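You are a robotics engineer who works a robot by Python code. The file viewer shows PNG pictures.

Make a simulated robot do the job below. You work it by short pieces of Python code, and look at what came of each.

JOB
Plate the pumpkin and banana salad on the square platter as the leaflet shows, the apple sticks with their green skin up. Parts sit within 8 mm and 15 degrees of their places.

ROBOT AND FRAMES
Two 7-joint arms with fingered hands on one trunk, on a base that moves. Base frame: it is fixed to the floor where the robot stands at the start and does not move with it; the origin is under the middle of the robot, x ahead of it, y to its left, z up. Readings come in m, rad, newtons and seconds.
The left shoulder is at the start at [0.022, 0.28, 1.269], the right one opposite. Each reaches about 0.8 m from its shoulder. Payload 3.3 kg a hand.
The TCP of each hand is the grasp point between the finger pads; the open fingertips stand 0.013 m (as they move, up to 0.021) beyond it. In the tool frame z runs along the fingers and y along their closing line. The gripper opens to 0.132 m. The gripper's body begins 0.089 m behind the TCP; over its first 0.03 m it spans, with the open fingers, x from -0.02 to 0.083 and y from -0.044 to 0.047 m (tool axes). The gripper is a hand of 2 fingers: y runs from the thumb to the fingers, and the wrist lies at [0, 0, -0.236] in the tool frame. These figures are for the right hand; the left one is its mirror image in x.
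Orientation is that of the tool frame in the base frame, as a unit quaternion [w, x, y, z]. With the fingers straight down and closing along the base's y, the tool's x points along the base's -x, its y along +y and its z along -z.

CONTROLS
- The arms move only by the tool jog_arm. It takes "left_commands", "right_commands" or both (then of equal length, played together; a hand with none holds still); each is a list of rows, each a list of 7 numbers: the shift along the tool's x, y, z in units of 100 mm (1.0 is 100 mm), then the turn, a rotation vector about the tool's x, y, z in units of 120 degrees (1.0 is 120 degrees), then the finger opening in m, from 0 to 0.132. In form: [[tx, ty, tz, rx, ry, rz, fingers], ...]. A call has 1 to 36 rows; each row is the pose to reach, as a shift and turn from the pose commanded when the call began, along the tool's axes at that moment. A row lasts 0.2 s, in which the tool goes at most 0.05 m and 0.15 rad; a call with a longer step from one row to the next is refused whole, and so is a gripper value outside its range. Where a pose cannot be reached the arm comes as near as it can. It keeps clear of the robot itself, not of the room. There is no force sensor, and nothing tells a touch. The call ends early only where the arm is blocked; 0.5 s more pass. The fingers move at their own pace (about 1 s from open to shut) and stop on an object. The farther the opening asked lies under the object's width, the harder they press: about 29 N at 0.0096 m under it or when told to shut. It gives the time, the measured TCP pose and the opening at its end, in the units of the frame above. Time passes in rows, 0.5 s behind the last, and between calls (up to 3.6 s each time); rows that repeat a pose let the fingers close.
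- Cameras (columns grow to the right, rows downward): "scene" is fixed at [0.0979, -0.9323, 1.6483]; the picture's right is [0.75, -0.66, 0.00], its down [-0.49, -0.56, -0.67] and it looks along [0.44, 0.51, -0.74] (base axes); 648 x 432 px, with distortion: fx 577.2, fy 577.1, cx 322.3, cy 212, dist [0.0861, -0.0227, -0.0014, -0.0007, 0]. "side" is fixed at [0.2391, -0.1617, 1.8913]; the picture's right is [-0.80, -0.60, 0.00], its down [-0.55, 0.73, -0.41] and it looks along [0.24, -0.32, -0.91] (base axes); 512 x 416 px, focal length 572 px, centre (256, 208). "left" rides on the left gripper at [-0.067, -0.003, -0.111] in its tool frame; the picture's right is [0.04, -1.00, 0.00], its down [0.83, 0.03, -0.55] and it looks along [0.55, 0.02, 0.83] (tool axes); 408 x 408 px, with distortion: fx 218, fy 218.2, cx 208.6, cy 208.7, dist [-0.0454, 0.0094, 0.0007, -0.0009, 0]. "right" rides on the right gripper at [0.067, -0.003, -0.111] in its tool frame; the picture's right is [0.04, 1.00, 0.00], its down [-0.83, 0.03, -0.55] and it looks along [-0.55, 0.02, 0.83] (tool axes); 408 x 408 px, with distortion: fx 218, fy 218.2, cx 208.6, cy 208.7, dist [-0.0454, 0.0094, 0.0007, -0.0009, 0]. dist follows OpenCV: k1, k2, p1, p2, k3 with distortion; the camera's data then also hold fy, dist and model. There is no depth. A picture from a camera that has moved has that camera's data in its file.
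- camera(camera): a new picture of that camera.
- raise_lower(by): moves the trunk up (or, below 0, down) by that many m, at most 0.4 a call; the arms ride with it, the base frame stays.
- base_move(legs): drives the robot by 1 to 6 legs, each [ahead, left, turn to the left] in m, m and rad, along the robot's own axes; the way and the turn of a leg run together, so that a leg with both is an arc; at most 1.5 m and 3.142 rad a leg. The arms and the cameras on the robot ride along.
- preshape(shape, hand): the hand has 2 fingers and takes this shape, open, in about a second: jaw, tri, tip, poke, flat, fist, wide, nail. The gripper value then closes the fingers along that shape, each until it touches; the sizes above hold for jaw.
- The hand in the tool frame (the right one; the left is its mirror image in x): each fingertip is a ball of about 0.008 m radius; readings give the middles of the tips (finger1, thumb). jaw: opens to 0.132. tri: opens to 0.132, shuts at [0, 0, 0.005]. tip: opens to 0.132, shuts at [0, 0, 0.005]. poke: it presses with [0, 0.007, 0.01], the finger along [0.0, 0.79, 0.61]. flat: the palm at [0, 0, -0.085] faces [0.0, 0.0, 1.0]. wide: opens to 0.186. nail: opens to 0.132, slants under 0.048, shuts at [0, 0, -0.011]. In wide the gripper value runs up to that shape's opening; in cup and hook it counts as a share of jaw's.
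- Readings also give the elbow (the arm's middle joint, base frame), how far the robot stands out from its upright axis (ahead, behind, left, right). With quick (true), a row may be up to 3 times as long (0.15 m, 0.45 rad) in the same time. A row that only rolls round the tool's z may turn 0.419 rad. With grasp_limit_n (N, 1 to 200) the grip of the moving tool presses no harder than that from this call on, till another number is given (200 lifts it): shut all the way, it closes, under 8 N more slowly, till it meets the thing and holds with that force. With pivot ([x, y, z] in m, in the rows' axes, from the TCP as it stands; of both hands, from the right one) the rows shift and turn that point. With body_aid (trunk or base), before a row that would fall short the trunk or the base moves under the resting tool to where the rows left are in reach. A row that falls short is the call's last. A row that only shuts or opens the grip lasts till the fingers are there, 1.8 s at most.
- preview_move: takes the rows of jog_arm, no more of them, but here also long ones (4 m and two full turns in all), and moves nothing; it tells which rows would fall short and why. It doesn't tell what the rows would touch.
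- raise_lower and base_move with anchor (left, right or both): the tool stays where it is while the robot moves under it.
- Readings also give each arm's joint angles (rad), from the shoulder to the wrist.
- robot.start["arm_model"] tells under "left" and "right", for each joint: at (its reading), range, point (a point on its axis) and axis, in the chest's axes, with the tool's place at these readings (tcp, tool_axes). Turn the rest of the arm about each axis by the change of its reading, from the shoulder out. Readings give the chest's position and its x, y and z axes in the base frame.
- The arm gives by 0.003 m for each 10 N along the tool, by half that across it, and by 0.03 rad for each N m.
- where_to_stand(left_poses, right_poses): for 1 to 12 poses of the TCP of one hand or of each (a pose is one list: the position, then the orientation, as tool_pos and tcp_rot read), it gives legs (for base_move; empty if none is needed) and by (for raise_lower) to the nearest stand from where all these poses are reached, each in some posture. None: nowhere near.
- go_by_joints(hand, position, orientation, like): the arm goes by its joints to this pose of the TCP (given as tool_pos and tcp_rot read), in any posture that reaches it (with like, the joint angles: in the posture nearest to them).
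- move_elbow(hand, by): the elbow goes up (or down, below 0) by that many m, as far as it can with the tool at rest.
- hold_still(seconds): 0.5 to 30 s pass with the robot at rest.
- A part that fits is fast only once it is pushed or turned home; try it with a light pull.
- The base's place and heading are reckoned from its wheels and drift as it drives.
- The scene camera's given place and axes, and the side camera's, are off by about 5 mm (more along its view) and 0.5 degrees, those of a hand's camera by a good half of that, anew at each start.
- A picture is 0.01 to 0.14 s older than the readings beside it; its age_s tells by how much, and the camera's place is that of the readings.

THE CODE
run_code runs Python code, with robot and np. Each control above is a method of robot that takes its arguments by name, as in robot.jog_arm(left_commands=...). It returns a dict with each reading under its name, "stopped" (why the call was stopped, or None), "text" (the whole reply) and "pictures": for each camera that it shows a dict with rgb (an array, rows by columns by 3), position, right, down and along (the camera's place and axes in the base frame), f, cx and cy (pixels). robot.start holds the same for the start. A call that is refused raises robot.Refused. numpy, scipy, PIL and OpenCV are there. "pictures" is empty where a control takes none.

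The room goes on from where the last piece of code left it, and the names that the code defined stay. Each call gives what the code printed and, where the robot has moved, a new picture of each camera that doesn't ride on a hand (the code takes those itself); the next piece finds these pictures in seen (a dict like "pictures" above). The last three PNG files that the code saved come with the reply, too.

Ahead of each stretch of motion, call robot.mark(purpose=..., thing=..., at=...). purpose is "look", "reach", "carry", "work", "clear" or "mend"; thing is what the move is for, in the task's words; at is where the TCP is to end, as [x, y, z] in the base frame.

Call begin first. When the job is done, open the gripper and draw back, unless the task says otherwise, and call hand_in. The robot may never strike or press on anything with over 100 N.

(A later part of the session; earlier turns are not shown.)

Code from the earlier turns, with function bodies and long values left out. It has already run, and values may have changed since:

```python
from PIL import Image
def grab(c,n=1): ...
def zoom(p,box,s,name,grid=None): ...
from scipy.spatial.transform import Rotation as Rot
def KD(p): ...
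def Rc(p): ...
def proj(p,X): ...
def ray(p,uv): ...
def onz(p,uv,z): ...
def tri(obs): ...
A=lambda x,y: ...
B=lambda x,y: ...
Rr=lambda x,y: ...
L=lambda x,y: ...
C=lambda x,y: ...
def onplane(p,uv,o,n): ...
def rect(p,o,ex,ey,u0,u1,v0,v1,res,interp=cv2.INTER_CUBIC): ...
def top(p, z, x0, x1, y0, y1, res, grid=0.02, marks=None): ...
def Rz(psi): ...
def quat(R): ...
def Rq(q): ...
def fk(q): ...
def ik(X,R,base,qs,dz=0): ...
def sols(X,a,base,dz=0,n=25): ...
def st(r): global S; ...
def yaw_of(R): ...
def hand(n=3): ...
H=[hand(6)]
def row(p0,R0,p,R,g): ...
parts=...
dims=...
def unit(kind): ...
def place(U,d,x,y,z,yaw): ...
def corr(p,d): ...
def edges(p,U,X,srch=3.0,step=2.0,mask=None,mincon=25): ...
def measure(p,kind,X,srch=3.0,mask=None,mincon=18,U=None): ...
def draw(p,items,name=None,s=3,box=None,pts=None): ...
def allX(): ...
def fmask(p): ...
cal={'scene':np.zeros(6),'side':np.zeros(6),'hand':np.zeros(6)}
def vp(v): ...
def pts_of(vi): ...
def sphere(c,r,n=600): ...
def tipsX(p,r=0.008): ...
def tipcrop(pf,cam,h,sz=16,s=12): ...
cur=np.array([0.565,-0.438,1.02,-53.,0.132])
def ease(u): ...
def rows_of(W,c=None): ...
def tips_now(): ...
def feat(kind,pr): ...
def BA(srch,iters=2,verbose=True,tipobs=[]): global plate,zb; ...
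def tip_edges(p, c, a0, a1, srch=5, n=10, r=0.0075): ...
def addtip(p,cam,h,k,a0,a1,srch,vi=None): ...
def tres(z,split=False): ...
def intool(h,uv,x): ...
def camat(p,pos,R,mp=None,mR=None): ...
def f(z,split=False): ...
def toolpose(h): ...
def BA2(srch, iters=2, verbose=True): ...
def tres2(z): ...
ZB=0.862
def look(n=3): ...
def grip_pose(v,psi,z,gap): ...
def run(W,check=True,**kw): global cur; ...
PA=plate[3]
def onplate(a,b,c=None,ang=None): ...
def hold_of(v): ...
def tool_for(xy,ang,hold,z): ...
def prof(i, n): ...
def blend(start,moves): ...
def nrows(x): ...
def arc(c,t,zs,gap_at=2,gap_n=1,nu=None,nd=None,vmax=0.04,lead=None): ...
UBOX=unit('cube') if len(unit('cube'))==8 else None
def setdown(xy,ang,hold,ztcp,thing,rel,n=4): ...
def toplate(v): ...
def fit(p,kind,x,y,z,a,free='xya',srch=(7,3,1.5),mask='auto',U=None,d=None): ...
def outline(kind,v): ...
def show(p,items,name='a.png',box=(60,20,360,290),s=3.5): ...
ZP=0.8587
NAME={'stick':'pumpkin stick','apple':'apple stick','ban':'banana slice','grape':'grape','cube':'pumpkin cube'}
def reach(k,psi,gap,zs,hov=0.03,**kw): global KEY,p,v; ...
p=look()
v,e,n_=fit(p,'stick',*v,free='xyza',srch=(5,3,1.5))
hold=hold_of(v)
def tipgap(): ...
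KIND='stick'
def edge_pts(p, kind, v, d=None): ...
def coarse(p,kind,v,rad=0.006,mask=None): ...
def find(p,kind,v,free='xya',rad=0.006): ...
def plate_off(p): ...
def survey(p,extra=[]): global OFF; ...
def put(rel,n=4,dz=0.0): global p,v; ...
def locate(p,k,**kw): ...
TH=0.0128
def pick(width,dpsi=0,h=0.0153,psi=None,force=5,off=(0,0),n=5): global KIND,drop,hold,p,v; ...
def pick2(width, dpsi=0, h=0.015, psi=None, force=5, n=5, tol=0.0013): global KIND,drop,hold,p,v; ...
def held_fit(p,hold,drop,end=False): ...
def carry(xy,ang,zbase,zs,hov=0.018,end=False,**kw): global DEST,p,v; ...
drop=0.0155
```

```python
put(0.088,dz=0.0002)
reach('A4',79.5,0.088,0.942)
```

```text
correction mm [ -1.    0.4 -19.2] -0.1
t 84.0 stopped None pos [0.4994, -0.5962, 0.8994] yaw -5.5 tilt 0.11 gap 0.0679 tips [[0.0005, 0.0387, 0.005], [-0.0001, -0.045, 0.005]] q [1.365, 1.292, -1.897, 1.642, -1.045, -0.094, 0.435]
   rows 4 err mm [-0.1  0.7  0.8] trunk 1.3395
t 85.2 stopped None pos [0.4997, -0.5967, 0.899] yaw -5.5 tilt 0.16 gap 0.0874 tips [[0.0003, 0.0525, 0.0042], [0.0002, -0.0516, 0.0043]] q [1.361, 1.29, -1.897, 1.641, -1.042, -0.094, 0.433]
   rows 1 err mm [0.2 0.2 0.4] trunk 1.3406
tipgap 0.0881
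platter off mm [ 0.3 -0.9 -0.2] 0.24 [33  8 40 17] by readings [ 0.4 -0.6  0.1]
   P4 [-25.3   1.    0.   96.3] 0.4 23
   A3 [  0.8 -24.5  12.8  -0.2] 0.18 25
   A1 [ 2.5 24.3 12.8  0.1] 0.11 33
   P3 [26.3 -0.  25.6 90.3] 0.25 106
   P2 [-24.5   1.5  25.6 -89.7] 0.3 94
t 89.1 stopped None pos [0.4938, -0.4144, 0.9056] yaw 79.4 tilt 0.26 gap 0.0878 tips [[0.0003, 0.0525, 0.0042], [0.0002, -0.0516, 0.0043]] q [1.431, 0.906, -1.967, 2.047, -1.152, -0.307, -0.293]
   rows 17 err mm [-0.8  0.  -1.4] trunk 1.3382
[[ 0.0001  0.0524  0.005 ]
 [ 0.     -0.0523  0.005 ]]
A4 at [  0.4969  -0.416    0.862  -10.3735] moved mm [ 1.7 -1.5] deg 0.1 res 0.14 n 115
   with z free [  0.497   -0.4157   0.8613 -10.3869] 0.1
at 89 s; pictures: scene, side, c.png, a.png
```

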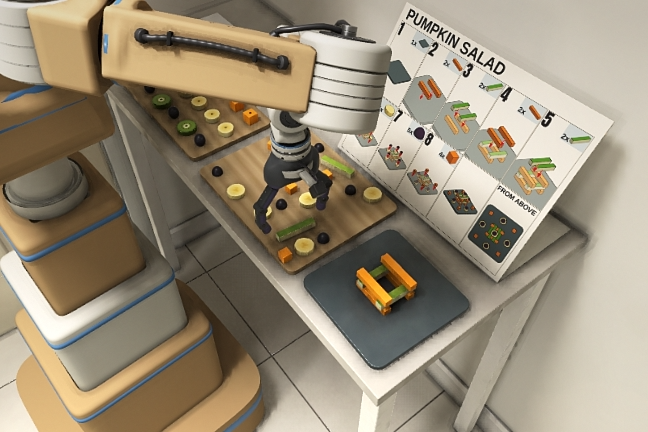

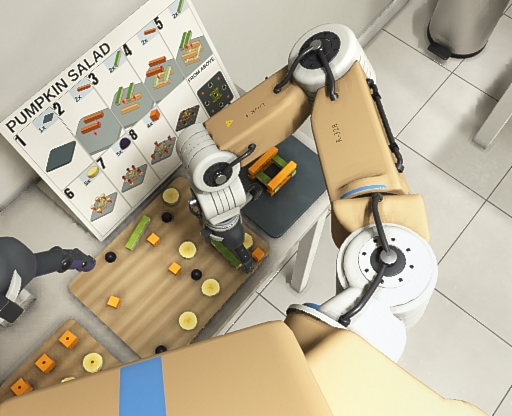

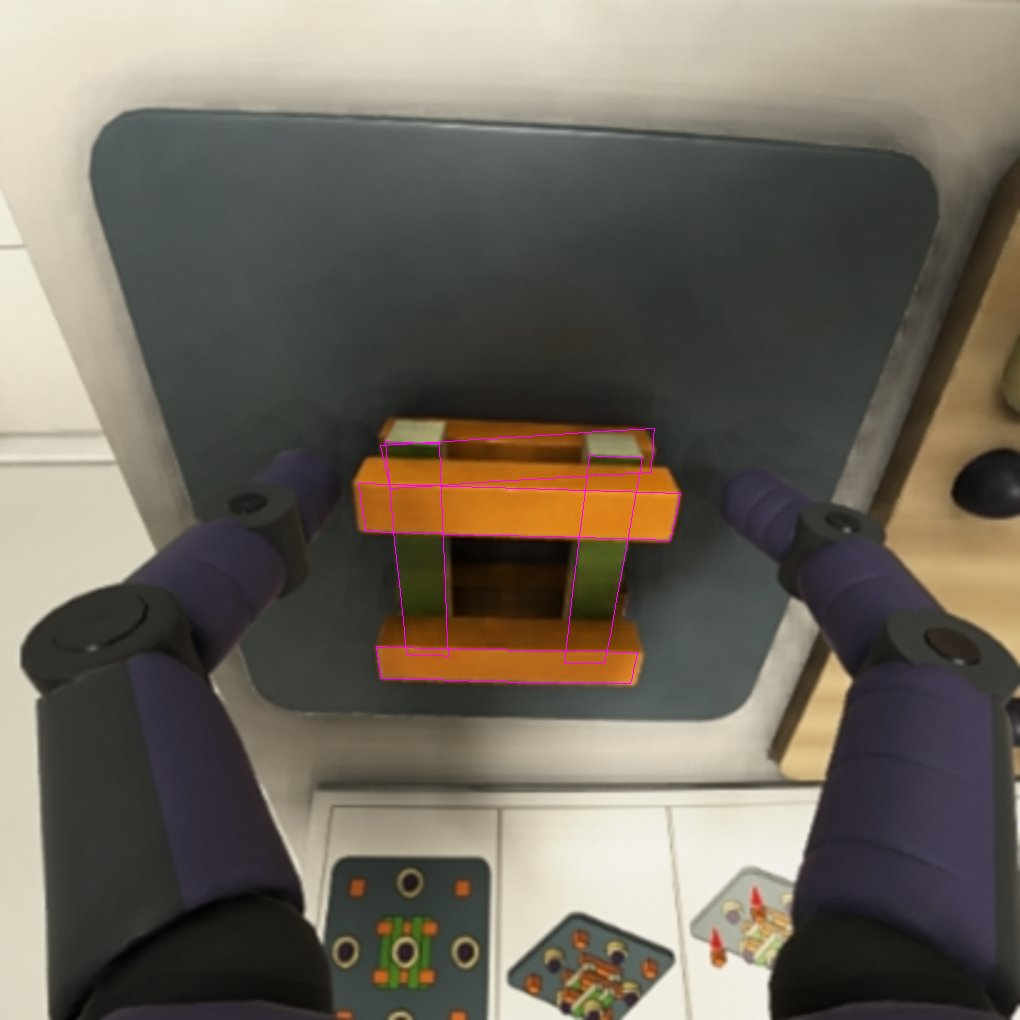

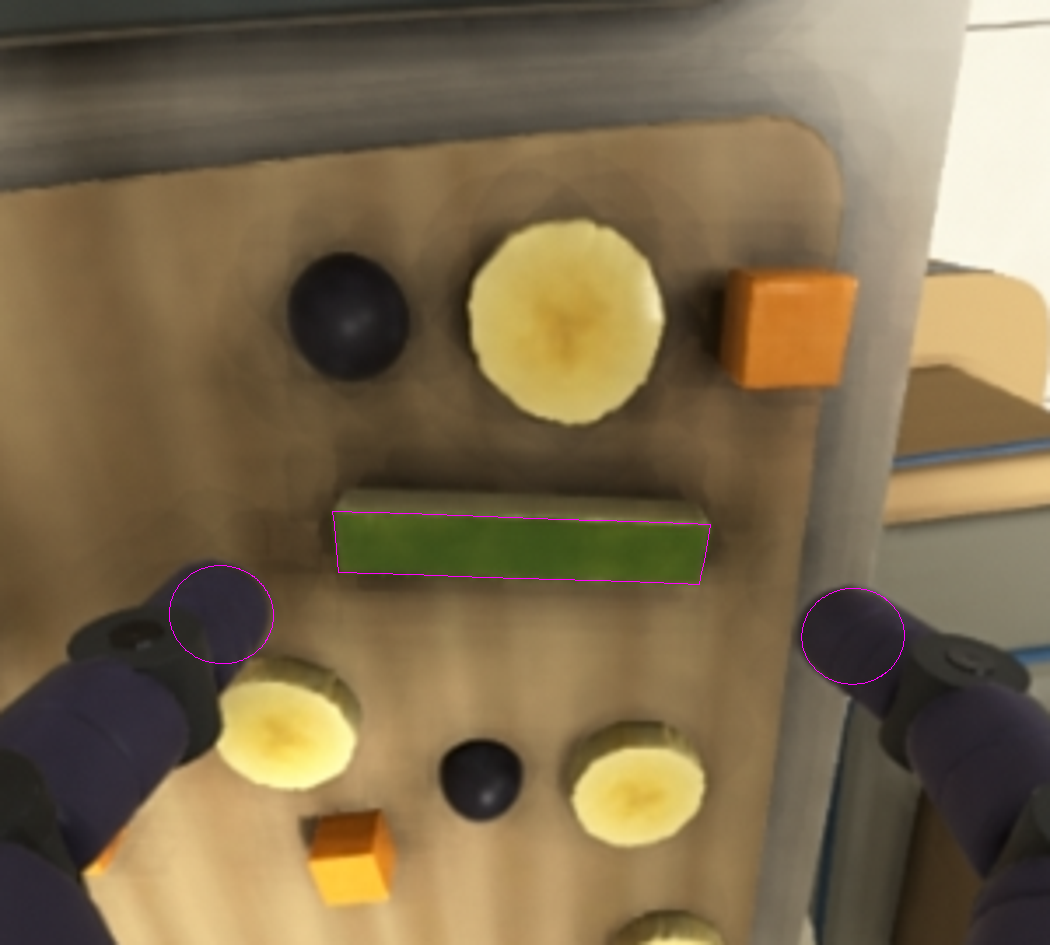

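```python
pick2(0.0717,dpsi=90)
assert 0.064<tipgap()<0.072 and abs(hold[0])<0.003
drop=float(np.clip(drop,0.0142,0.016))
carry(onplate(0.0006,-0.0113),PA,ZP+3*TH,0.944,end=True,nu=5,lead=2)
```

```text
t 90.4 stopped None pos [0.4952, -0.4137, 0.8767] yaw 79.5 tilt 0.36 gap 0.0878 tips [[0.0003, 0.0525, 0.0042], [0.0002, -0.0516, 0.0043]] q [1.347, 0.878, -1.981, 1.951, -1.072, -0.344, -0.37]
   rows 5 err mm [-1.1  1.9  0. ] trunk 1.3382
before shutting [ -0.29    -0.0075 -89.8437] drop 0.0153 res 0.11 n 116
t 92.6 stopped None pos [0.4952, -0.4135, 0.8768] yaw 79.4 tilt 0.26 gap 0.0659 tips [[0.0003, 0.0347, 0.0053], [-0.0001, -0.0495, 0.0052]] q [1.347, 0.878, -1.981, 1.951, -1.072, -0.344, -0.37]
   rows 3 err mm [-1.1  2.1  0.1] trunk 1.3382
hold [ -0.3852  -4.015  -89.7452] drop 0.0156 res 0.11 n 84 tipgap 0.0671
t 95.4 stopped None pos [0.5185, -0.6155, 0.9317] yaw 83.7 tilt 0.16 gap 0.0659 tips [[0.0003, 0.0347, 0.0053], [-0.0001, -0.0495, 0.0052]] q [1.566, 1.285, -2.007, 1.587, -1.124, -0.012, -1.161]
   rows 12 err mm [ 0.2 -1.1  1. ] trunk 1.3383
hold now [ -0.5159  -6.7834 -89.8633] drop 0.0156 res 0.16 n 68
platter off mm [ 1.3  1.1 -0.4] 0.23 [ 8 23 24 23] by readings [ 0.8  0.8 -0.4]
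   P1 [27.   4.7  0.  89.9] 0.06 28
   P3 [25.1  2.4 25.6 90.4] 0.11 41
   P2 [-25.5   0.3  25.6 -89.8] 0.09 48
at 95 s; pictures: scene, side, a.png, b.png
```

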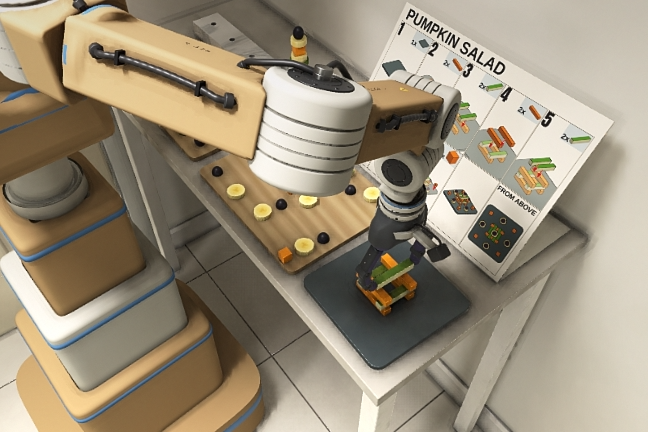

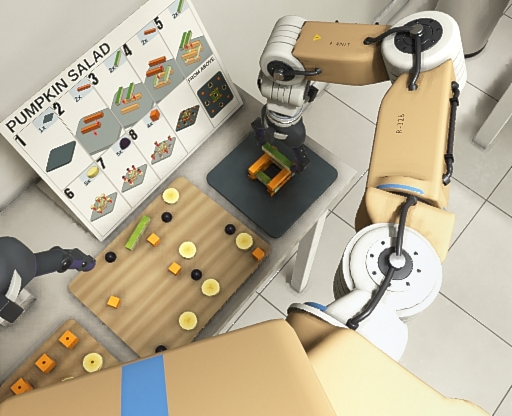

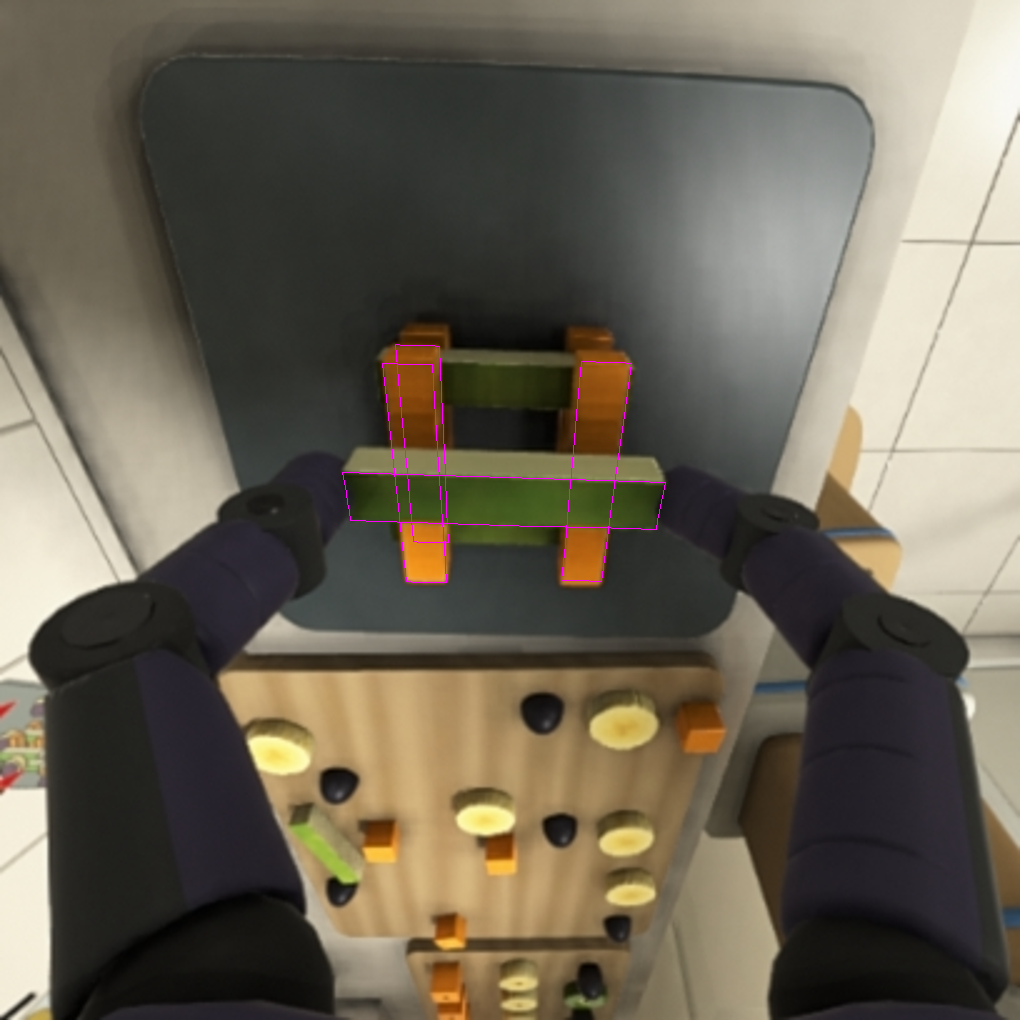

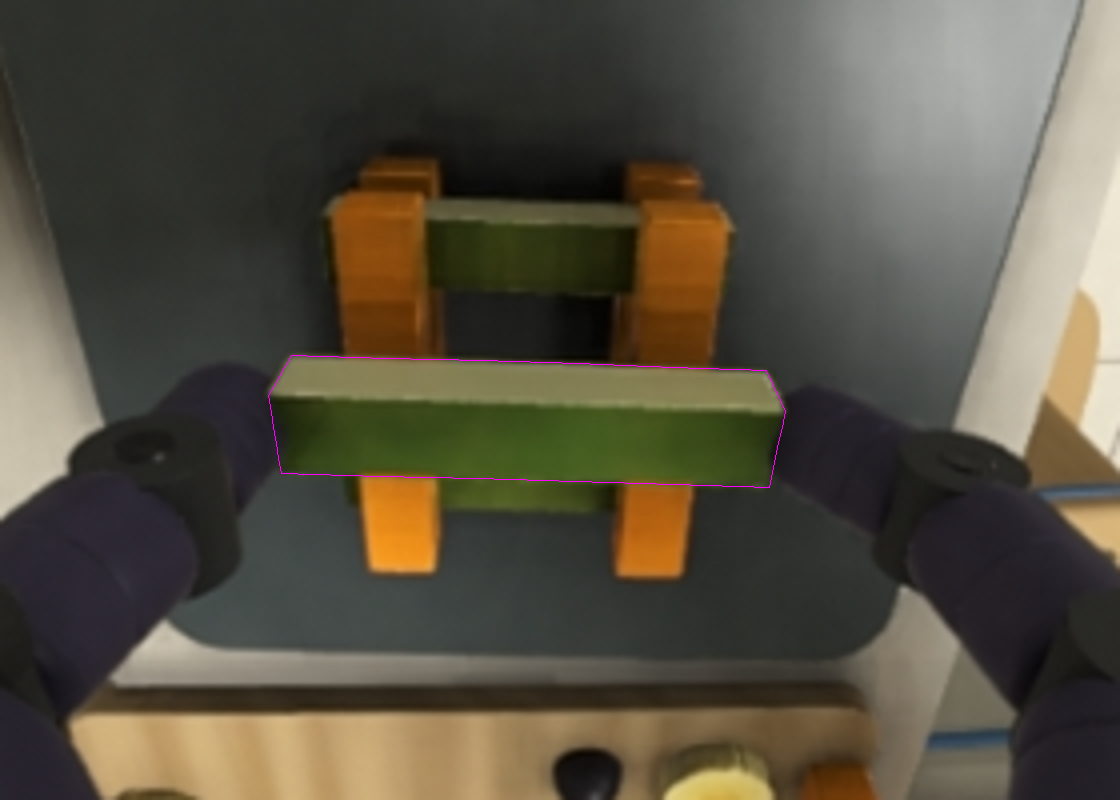

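```python
put(0.099,dz=0.0002)
reach('A2',11.2,0.086,0.955,gap_at=4)
```

```text
correction mm [  1.1   0.7 -18.6] 0.1
t 96.4 stopped None pos [0.5194, -0.6147, 0.9144] yaw 84.2 tilt 0.23 gap 0.0659 tips [[0.0003, 0.0347, 0.0053], [-0.0001, -0.0495, 0.0052]] q [1.508, 1.251, -2.018, 1.541, -1.059, -0.007, -1.176]
   rows 4 err mm [ 0.  -1.   2.3] trunk 1.3383
t 97.7 stopped None pos [0.5188, -0.6145, 0.9125] yaw 84.2 tilt 0.11 gap 0.1006 tips [[-0.0003, 0.0573, 0.0059], [0.0001, -0.0581, 0.0047]] q [1.504, 1.251, -2.018, 1.541, -1.054, -0.009, -1.176]
   rows 1 err mm [-0.6 -0.8  0.4] trunk 1.3383
tipgap 0.0982
platter off mm [0.2 0.6 0.3] 0.01 [ 7 24 20 31] by readings [ 0.6  0.1 -0.2]
   P4 [-27.1   0.3   0.   89.9] 0.1 27
   A1 [-0.1 25.  12.8 -0.1] 0.08 42
   P3 [25.4  2.4 25.6 90.2] 0.1 53
   P2 [-25.4   2.4  25.6 -90. ] 0.12 60
   A4 [  1.7 -10.4  38.4  -0.1] 0.16 115
t 101.6 stopped None pos [0.6581, -0.3434, 0.9079] yaw 11.1 tilt 0.16 gap 0.0851 tips [[0.0003, 0.0504, 0.0052], [0.0001, -0.0505, 0.0054]] q [1.456, 0.386, -1.925, 1.185, -1.161, 0.042, 0.635]
   rows 17 err mm [2.  0.3 0.9] trunk 1.3369
[[ 0.0003  0.0508  0.005 ]
 [ 0.0001 -0.0512  0.005 ]]
A2 at [  0.6556  -0.3451   0.862  -78.8614] moved mm [-0.6 -0.7] deg -0.0 res 0.18 n 115
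   with z free [  0.6561  -0.3449   0.8609 -78.8674] 0.1
at 102 s; pictures: scene, side, c.png, a.png
```

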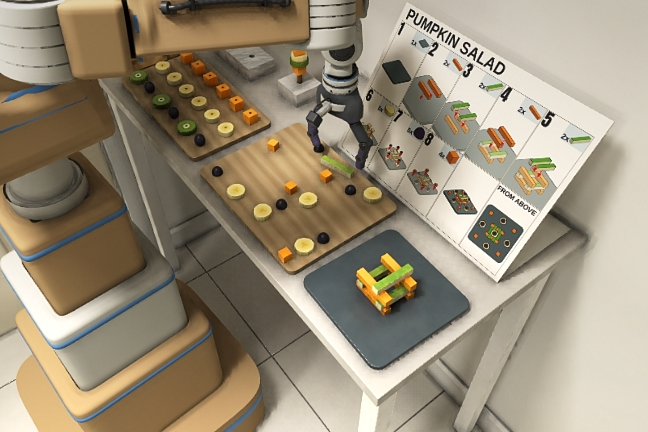

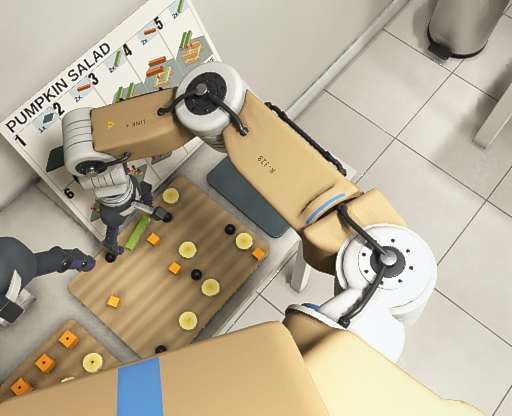

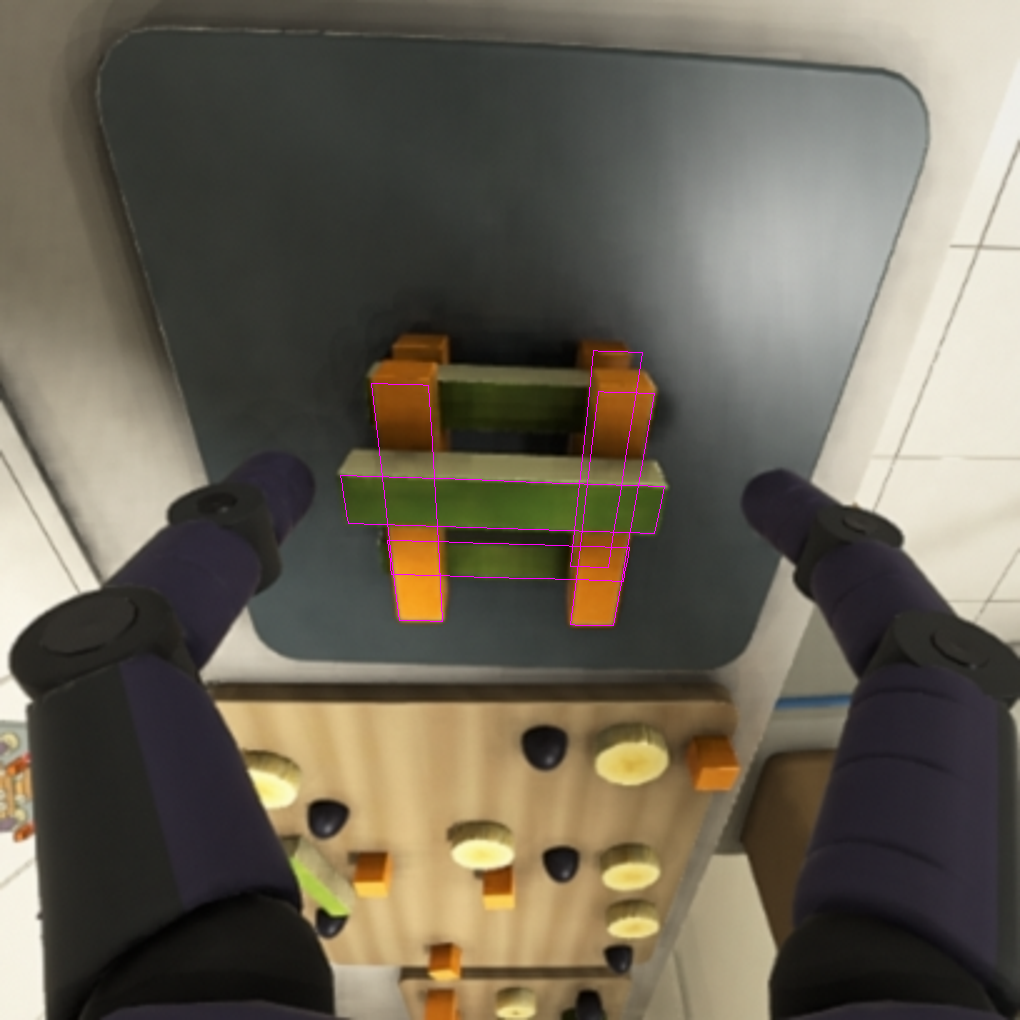

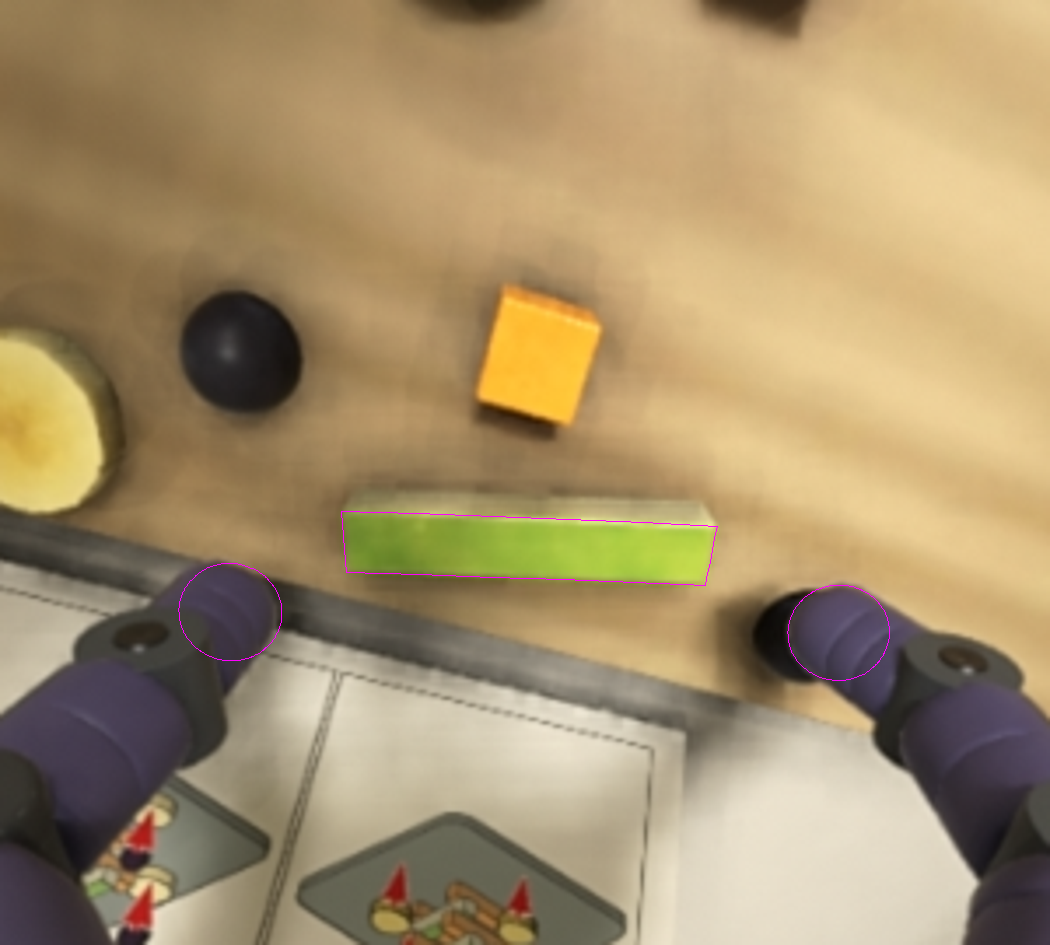

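```python
pick2(0.0717,dpsi=90)
assert 0.064<tipgap()<0.072 and abs(hold[0])<0.003
drop=float(np.clip(drop,0.0142,0.016))
carry(onplate(0.0004,0.0117),PA,ZP+3*TH,0.952,hov=0.021,end=True,nu=5,lead=2)
```

```text
t 102.8 stopped None pos [0.6561, -0.3445, 0.8763] yaw 11.1 tilt 0.16 gap 0.085 tips [[0.0003, 0.0504, 0.0052], [0.0001, -0.0505, 0.0054]] q [1.386, 0.358, -1.946, 1.107, -1.1, 0.03, 0.593]
   rows 5 err mm [ 0.1 -0.3  0.7] trunk 1.3369
before shutting [ -1.9869   0.0145 -90.1166] drop 0.0161 res 0.09 n 106
t 103.9 stopped None pos [0.6567, -0.3441, 0.8769] yaw 11.1 tilt 0.16 gap 0.0727 tips [[0.0002, 0.0415, 0.0055], [0.0003, -0.0487, 0.0053]] q [1.386, 0.351, -1.946, 1.093, -1.1, 0.035, 0.588]
   rows 3 err mm [-1.2 -0.2  1.3] trunk 1.3369
t 104.6 stopped None pos [0.6568, -0.3442, 0.877] yaw 11.1 tilt 0.16 gap 0.0669 tips [[0.0001, 0.037, 0.0049], [0.0003, -0.0482, 0.0057]] q [1.386, 0.351, -1.946, 1.093, -1.1, 0.037, 0.588]
hold [ -0.022    3.1837 -90.2427] drop 0.0159 res 0.07 n 80 tipgap 0.0681
t 108.2 stopped None pos [0.5224, -0.5913, 0.9347] yaw 84.5 tilt 0.32 gap 0.0 tips [[0.0009, 0.0055, 0.0048], [-0.0007, -0.0079, 0.0048]] q [1.663, 1.23, -2.143, 1.651, -1.086, -0.007, -1.065]
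   rows 16 err mm [ 0.8 -0.   0.7] trunk 1.3403
hold now [ -0.022   -0.9656 -90.2427] drop 0.0159 res 9.00 n 0
platter off mm [ 0.3 -0.   0.5] 0.24 [10  0 33  0] by readings [-0.4 -0.5 -0.1]
   P1 [26.4  3.6  0.  89.8] 0.12 32
   P4 [-28.1   3.3   0.   86.8] 0.28 26
   P3 [24.8  0.5 25.6 90.2] 0.16 48
   P2 [-25.8   0.4  25.6 -89.8] 0.21 42
   A4 [  1.3 -10.   38.4   0.1] 0.14 115
at 108 s; pictures: scene, side, a.png, b.png
```

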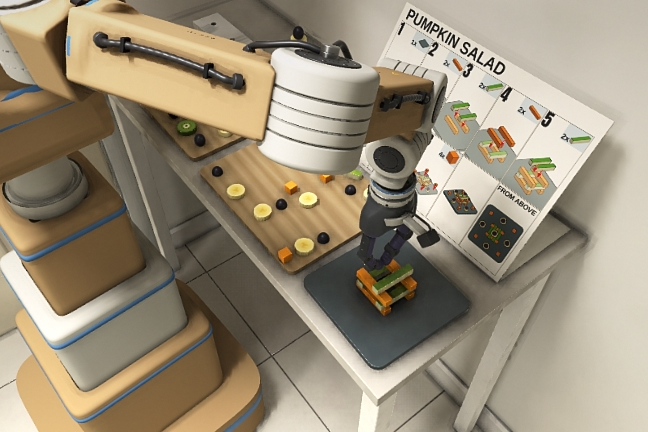

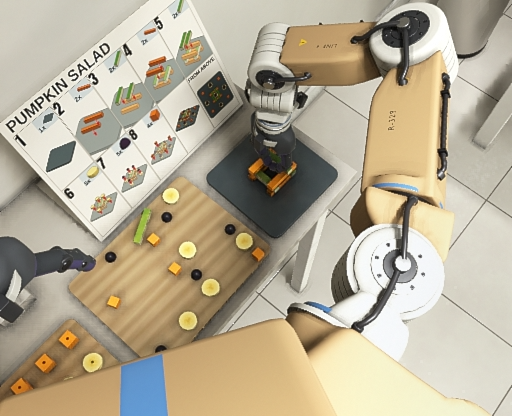

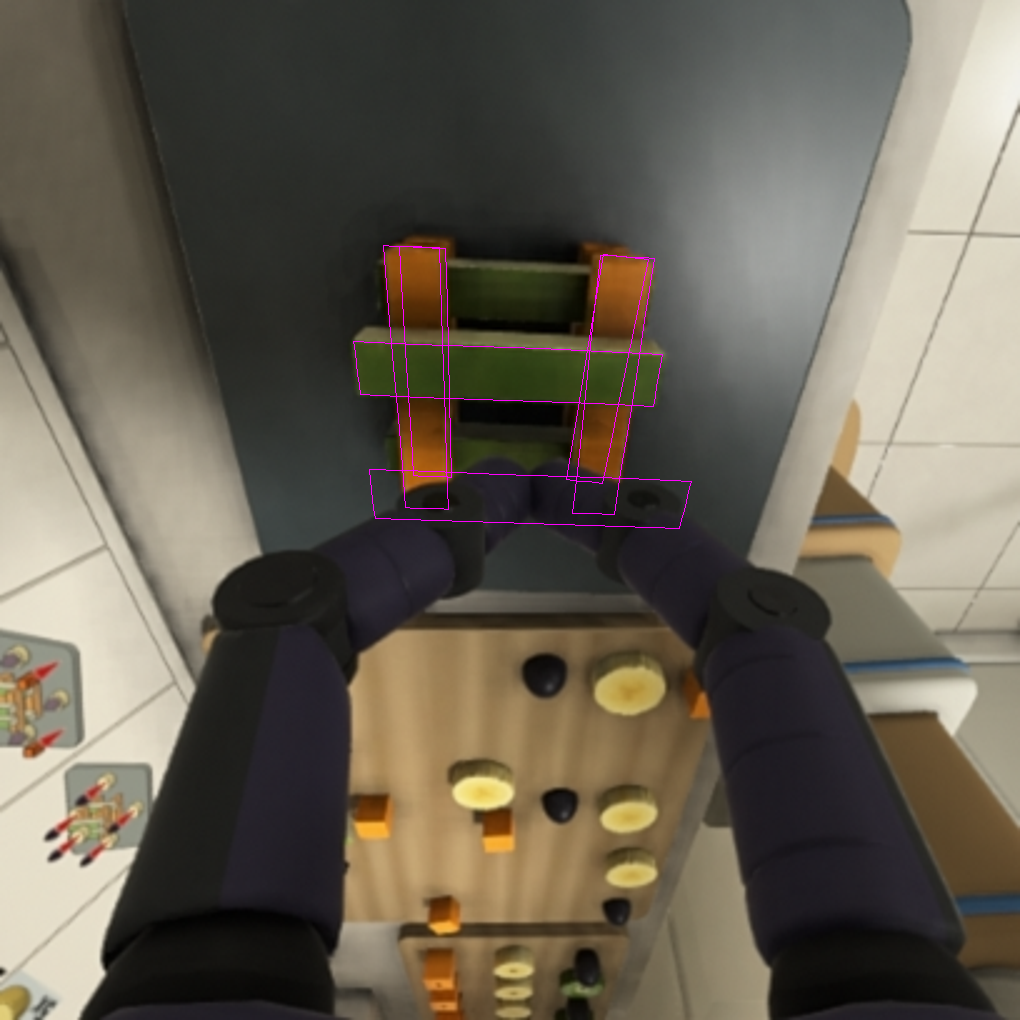

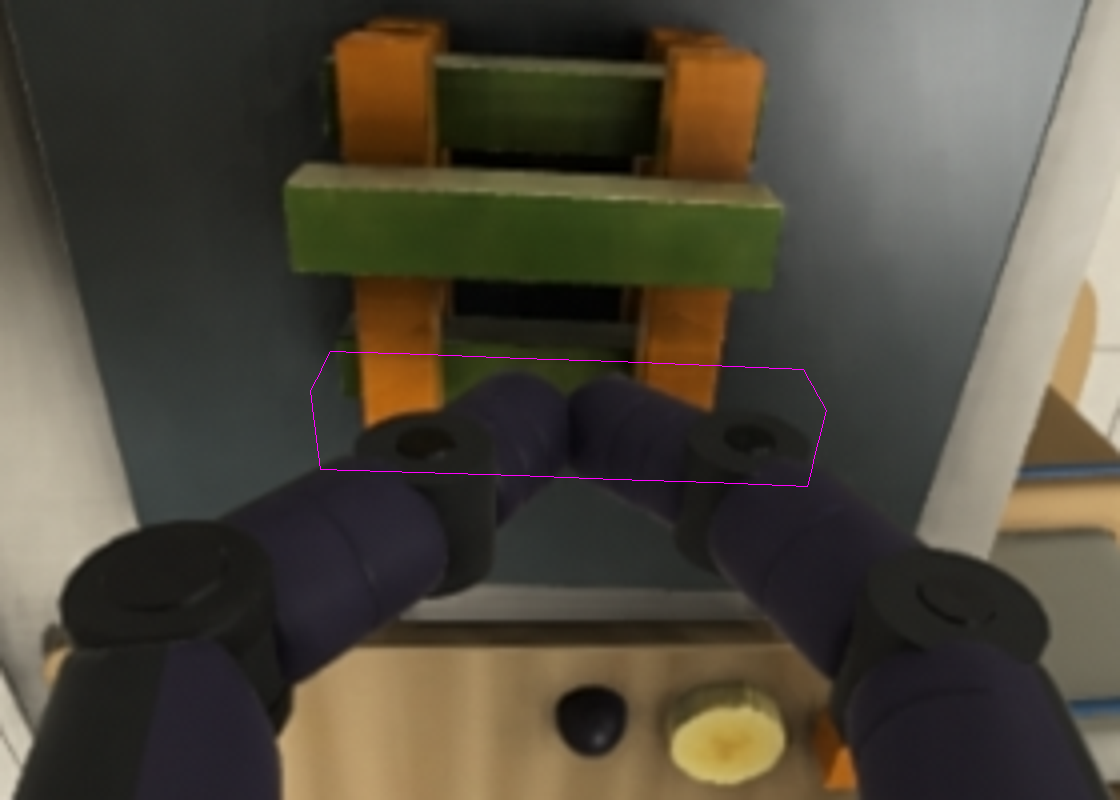

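```python
F={c:corr(grab(c,6),cal[c]) for c in['scene','side']}
w,e,n_=find(F['side'],'apple',np.array([0.660,-0.355,ZB,-68.]),rad=0.012);w,e,n_=find(F['side'],'apple',w,rad=0.004);print(w,e,n_)
its=[outline('apple',w)]+[outline(parts[k][0],[parts[k][1],parts[k][2],ZB,parts[k][3]]) for k in parts if k!='A2']
draw(F['side'],its,'a.png',8,(90,175,210,285));draw(F['scene'],its,'b.png',8,(290,125,400,215))
for k in parts:
    if k!='A2':
        kind,x,y,a=parts[k];u,e,n_=find(F['side'],kind,np.array([x,y,ZB,a]),rad=0.004);print(k,((u[:2]-[x,y])*1000).round(1),round(u[3]-a,1),round(e,2),n_)
```

```text
[  0.6578  -0.3601   0.862  -66.3899] 0.035100987072763656 37
b1 [-0.2  0.2] 0.0 0.12 28
b2 [-0.2  0.2] 0.0 0.13 27
b3 [0.1 0.1] 0.0 0.15 26
b4 [-0.2 -0.1] 0.0 0.13 26
b5 [-0.1  0.1] 0.0 0.12 25
g1 [0.2 0. ] 0.0 0.11 13
g2 [-0.1  0.1] 0.0 0.06 18
g3 [-0.1 -0.1] 0.0 0.07 17
g4 [-0.1  0.1] 0.0 0.05 17
g5 [-0.2 -0.1] 0.0 0.05 18
C1 [-0.3  0. ] -0.4 0.04 14
C2 [-0.  0.] -1.2 0.04 12
C3 [-0.2  0.1] 1.5 0.05 12
C4 [-1.3  0.1] 3.8 0.07 12
at 108 s; pictures: a.png, b.png
```

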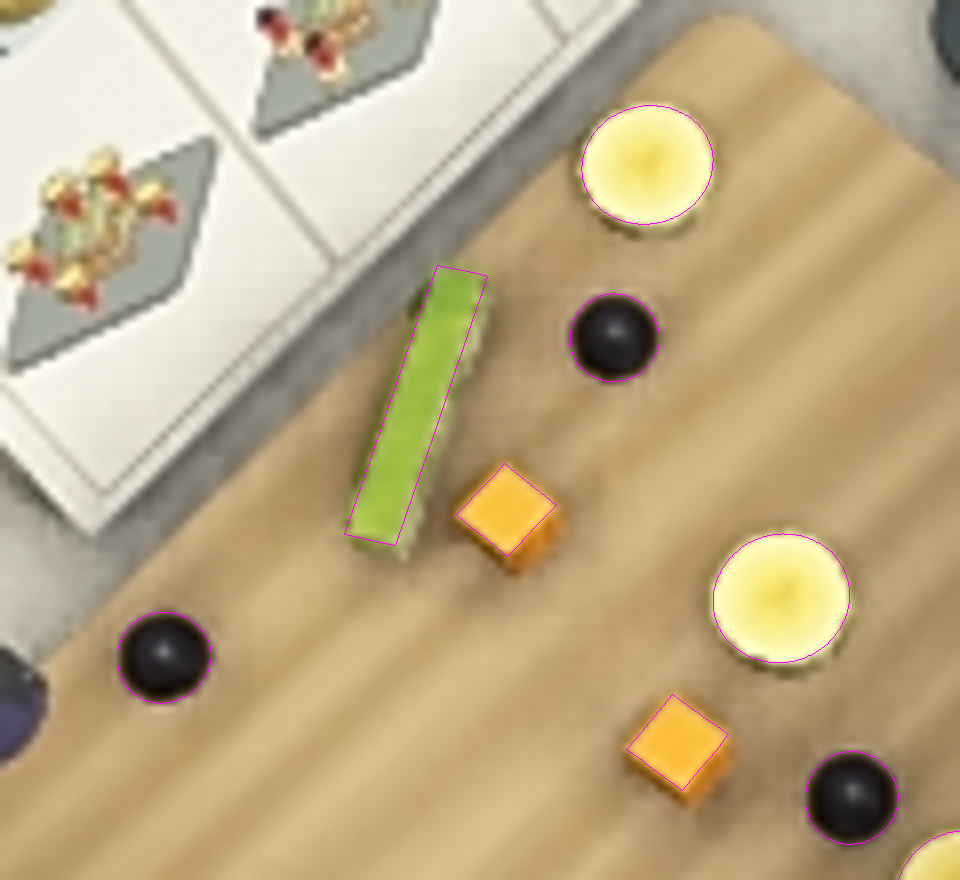

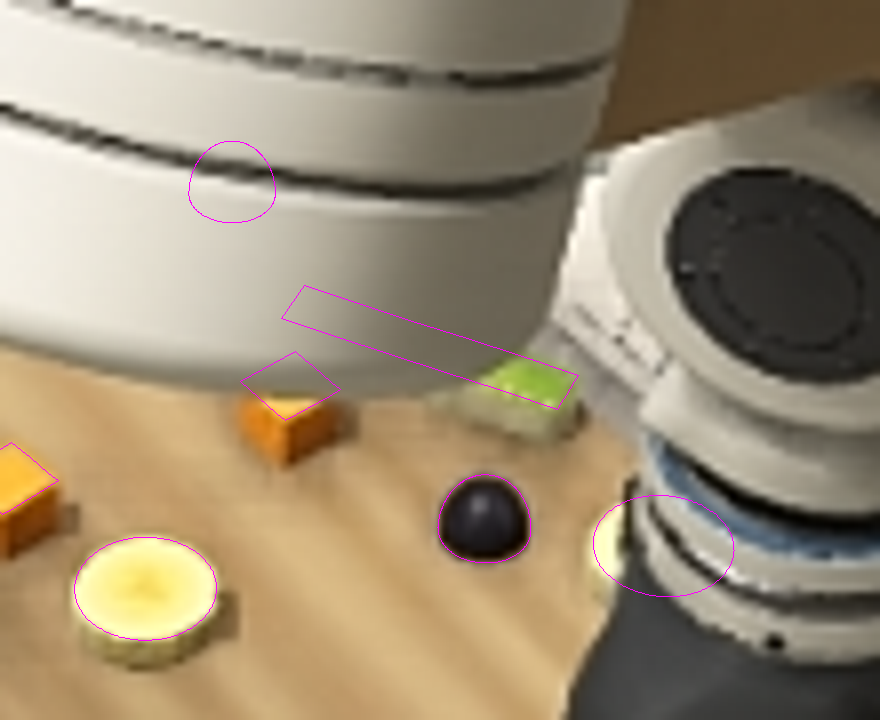

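```python
ims=[]
for h in H[-3:-1]:
    q=camat(h,np.r_[h['cmd'][:2],0.5*(h['est'][0][2]+h['cmd'][2])],Rot.from_matrix([h['est'][1],Rz(h['cmd'][3])]).mean().as_matrix())
    ims.append(np.array(draw(q,tipsX(q),None,6,(110,160,320,240))))
for h in H:
    if 0.06<h['gap']<0.07 and h['cmd'][2]<0.88 and h is not H[-2]:
        q=camat(h,*h['est']);ims.append(np.array(draw(q,tipsX(q),None,6,(110,160,320,225))))
Image.fromarray(np.vstack(ims)).save('a.png')
```

```text
at 108 s; pictures: a.png
```

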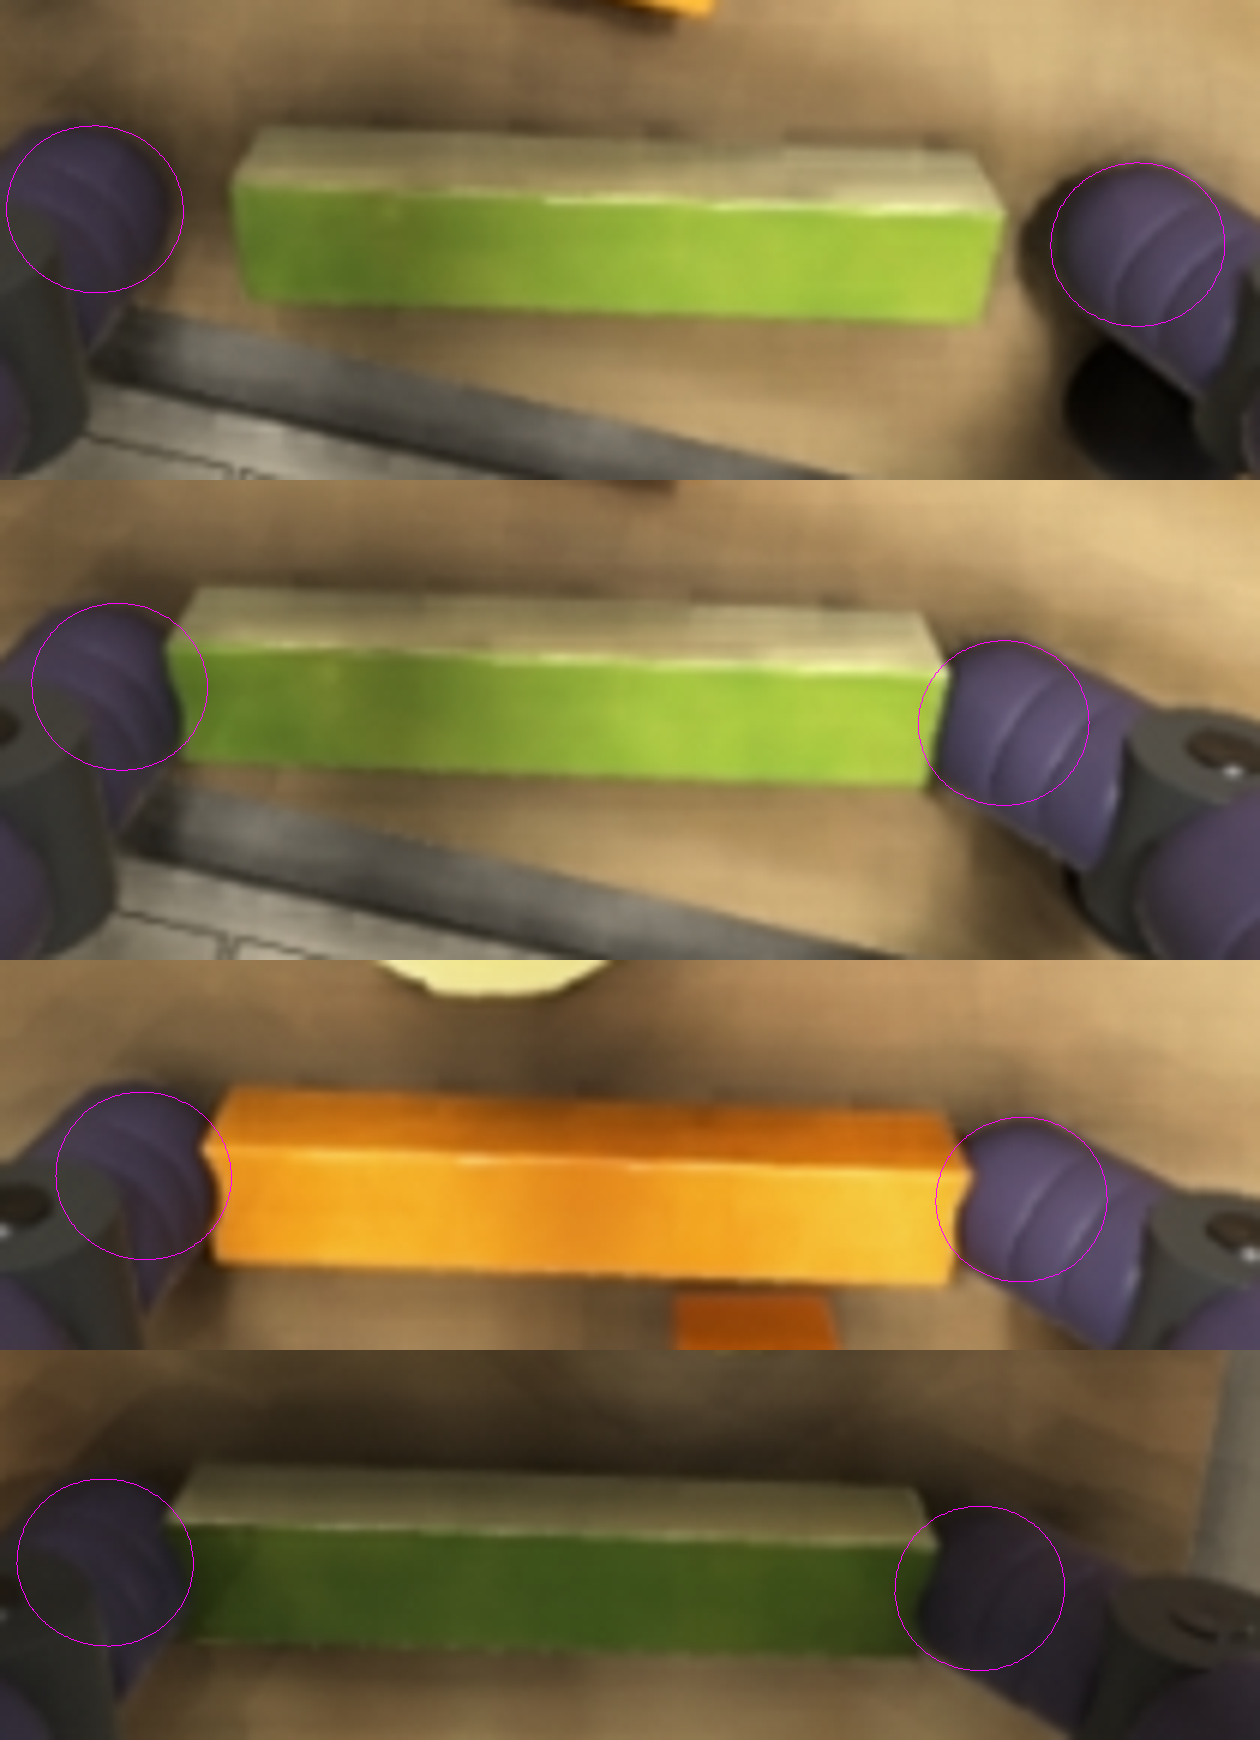

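```python
parts['A2'][1:]=[w[0],w[1],w[3]]
PURP=None
def reach(k,psi,gap,zs,hov=0.03,purpose='reach',**kw):
    global KEY,p,v
    KEY=k;kind,x,y,a=parts[k]
    t=grip_pose(np.array([x,y]),psi,ZB+0.015+hov,gap)
    robot.mark(purpose=purpose,thing=NAME[kind],at=[float(t[0]),float(t[1]),ZB+0.015])
    run(arc(cur,t,max(zs,t[2]),**kw));print(tips_now())
    p=look();v=locate(p,k)
    vz,e,n=fit(p,kind,*v,free='xyza',srch=(1.5,1.5));print('   with z free',vz,round(e,2))
    show(p,[outline(kind,v)]+tipsX(p))
reach('A2',23.6,0.084,0.94,purpose='mend',gap_at=1,lead=0)
```

```text
t 111.0 stopped None pos [0.6571, -0.3598, 0.9066] yaw 23.7 tilt 0.00 gap 0.0823 tips [[0.0004, 0.0492, 0.0059], [0.0001, -0.0508, 0.0056]] q [1.415, 0.426, -1.854, 1.157, -1.194, 0.002, 0.342]
   rows 12 err mm [-0.4 -0.3 -0.4] trunk 1.3401
[[ 0.      0.0485  0.006 ]
 [-0.0002 -0.0509  0.005 ]]
A2 at [  0.6574  -0.3614   0.862  -66.4644] moved mm [-0.3 -1.3] deg -0.1 res 0.16 n 115
   with z free [  0.6578  -0.3611   0.8609 -66.4568] 0.12
at 111 s; pictures: scene, side, a.png
```

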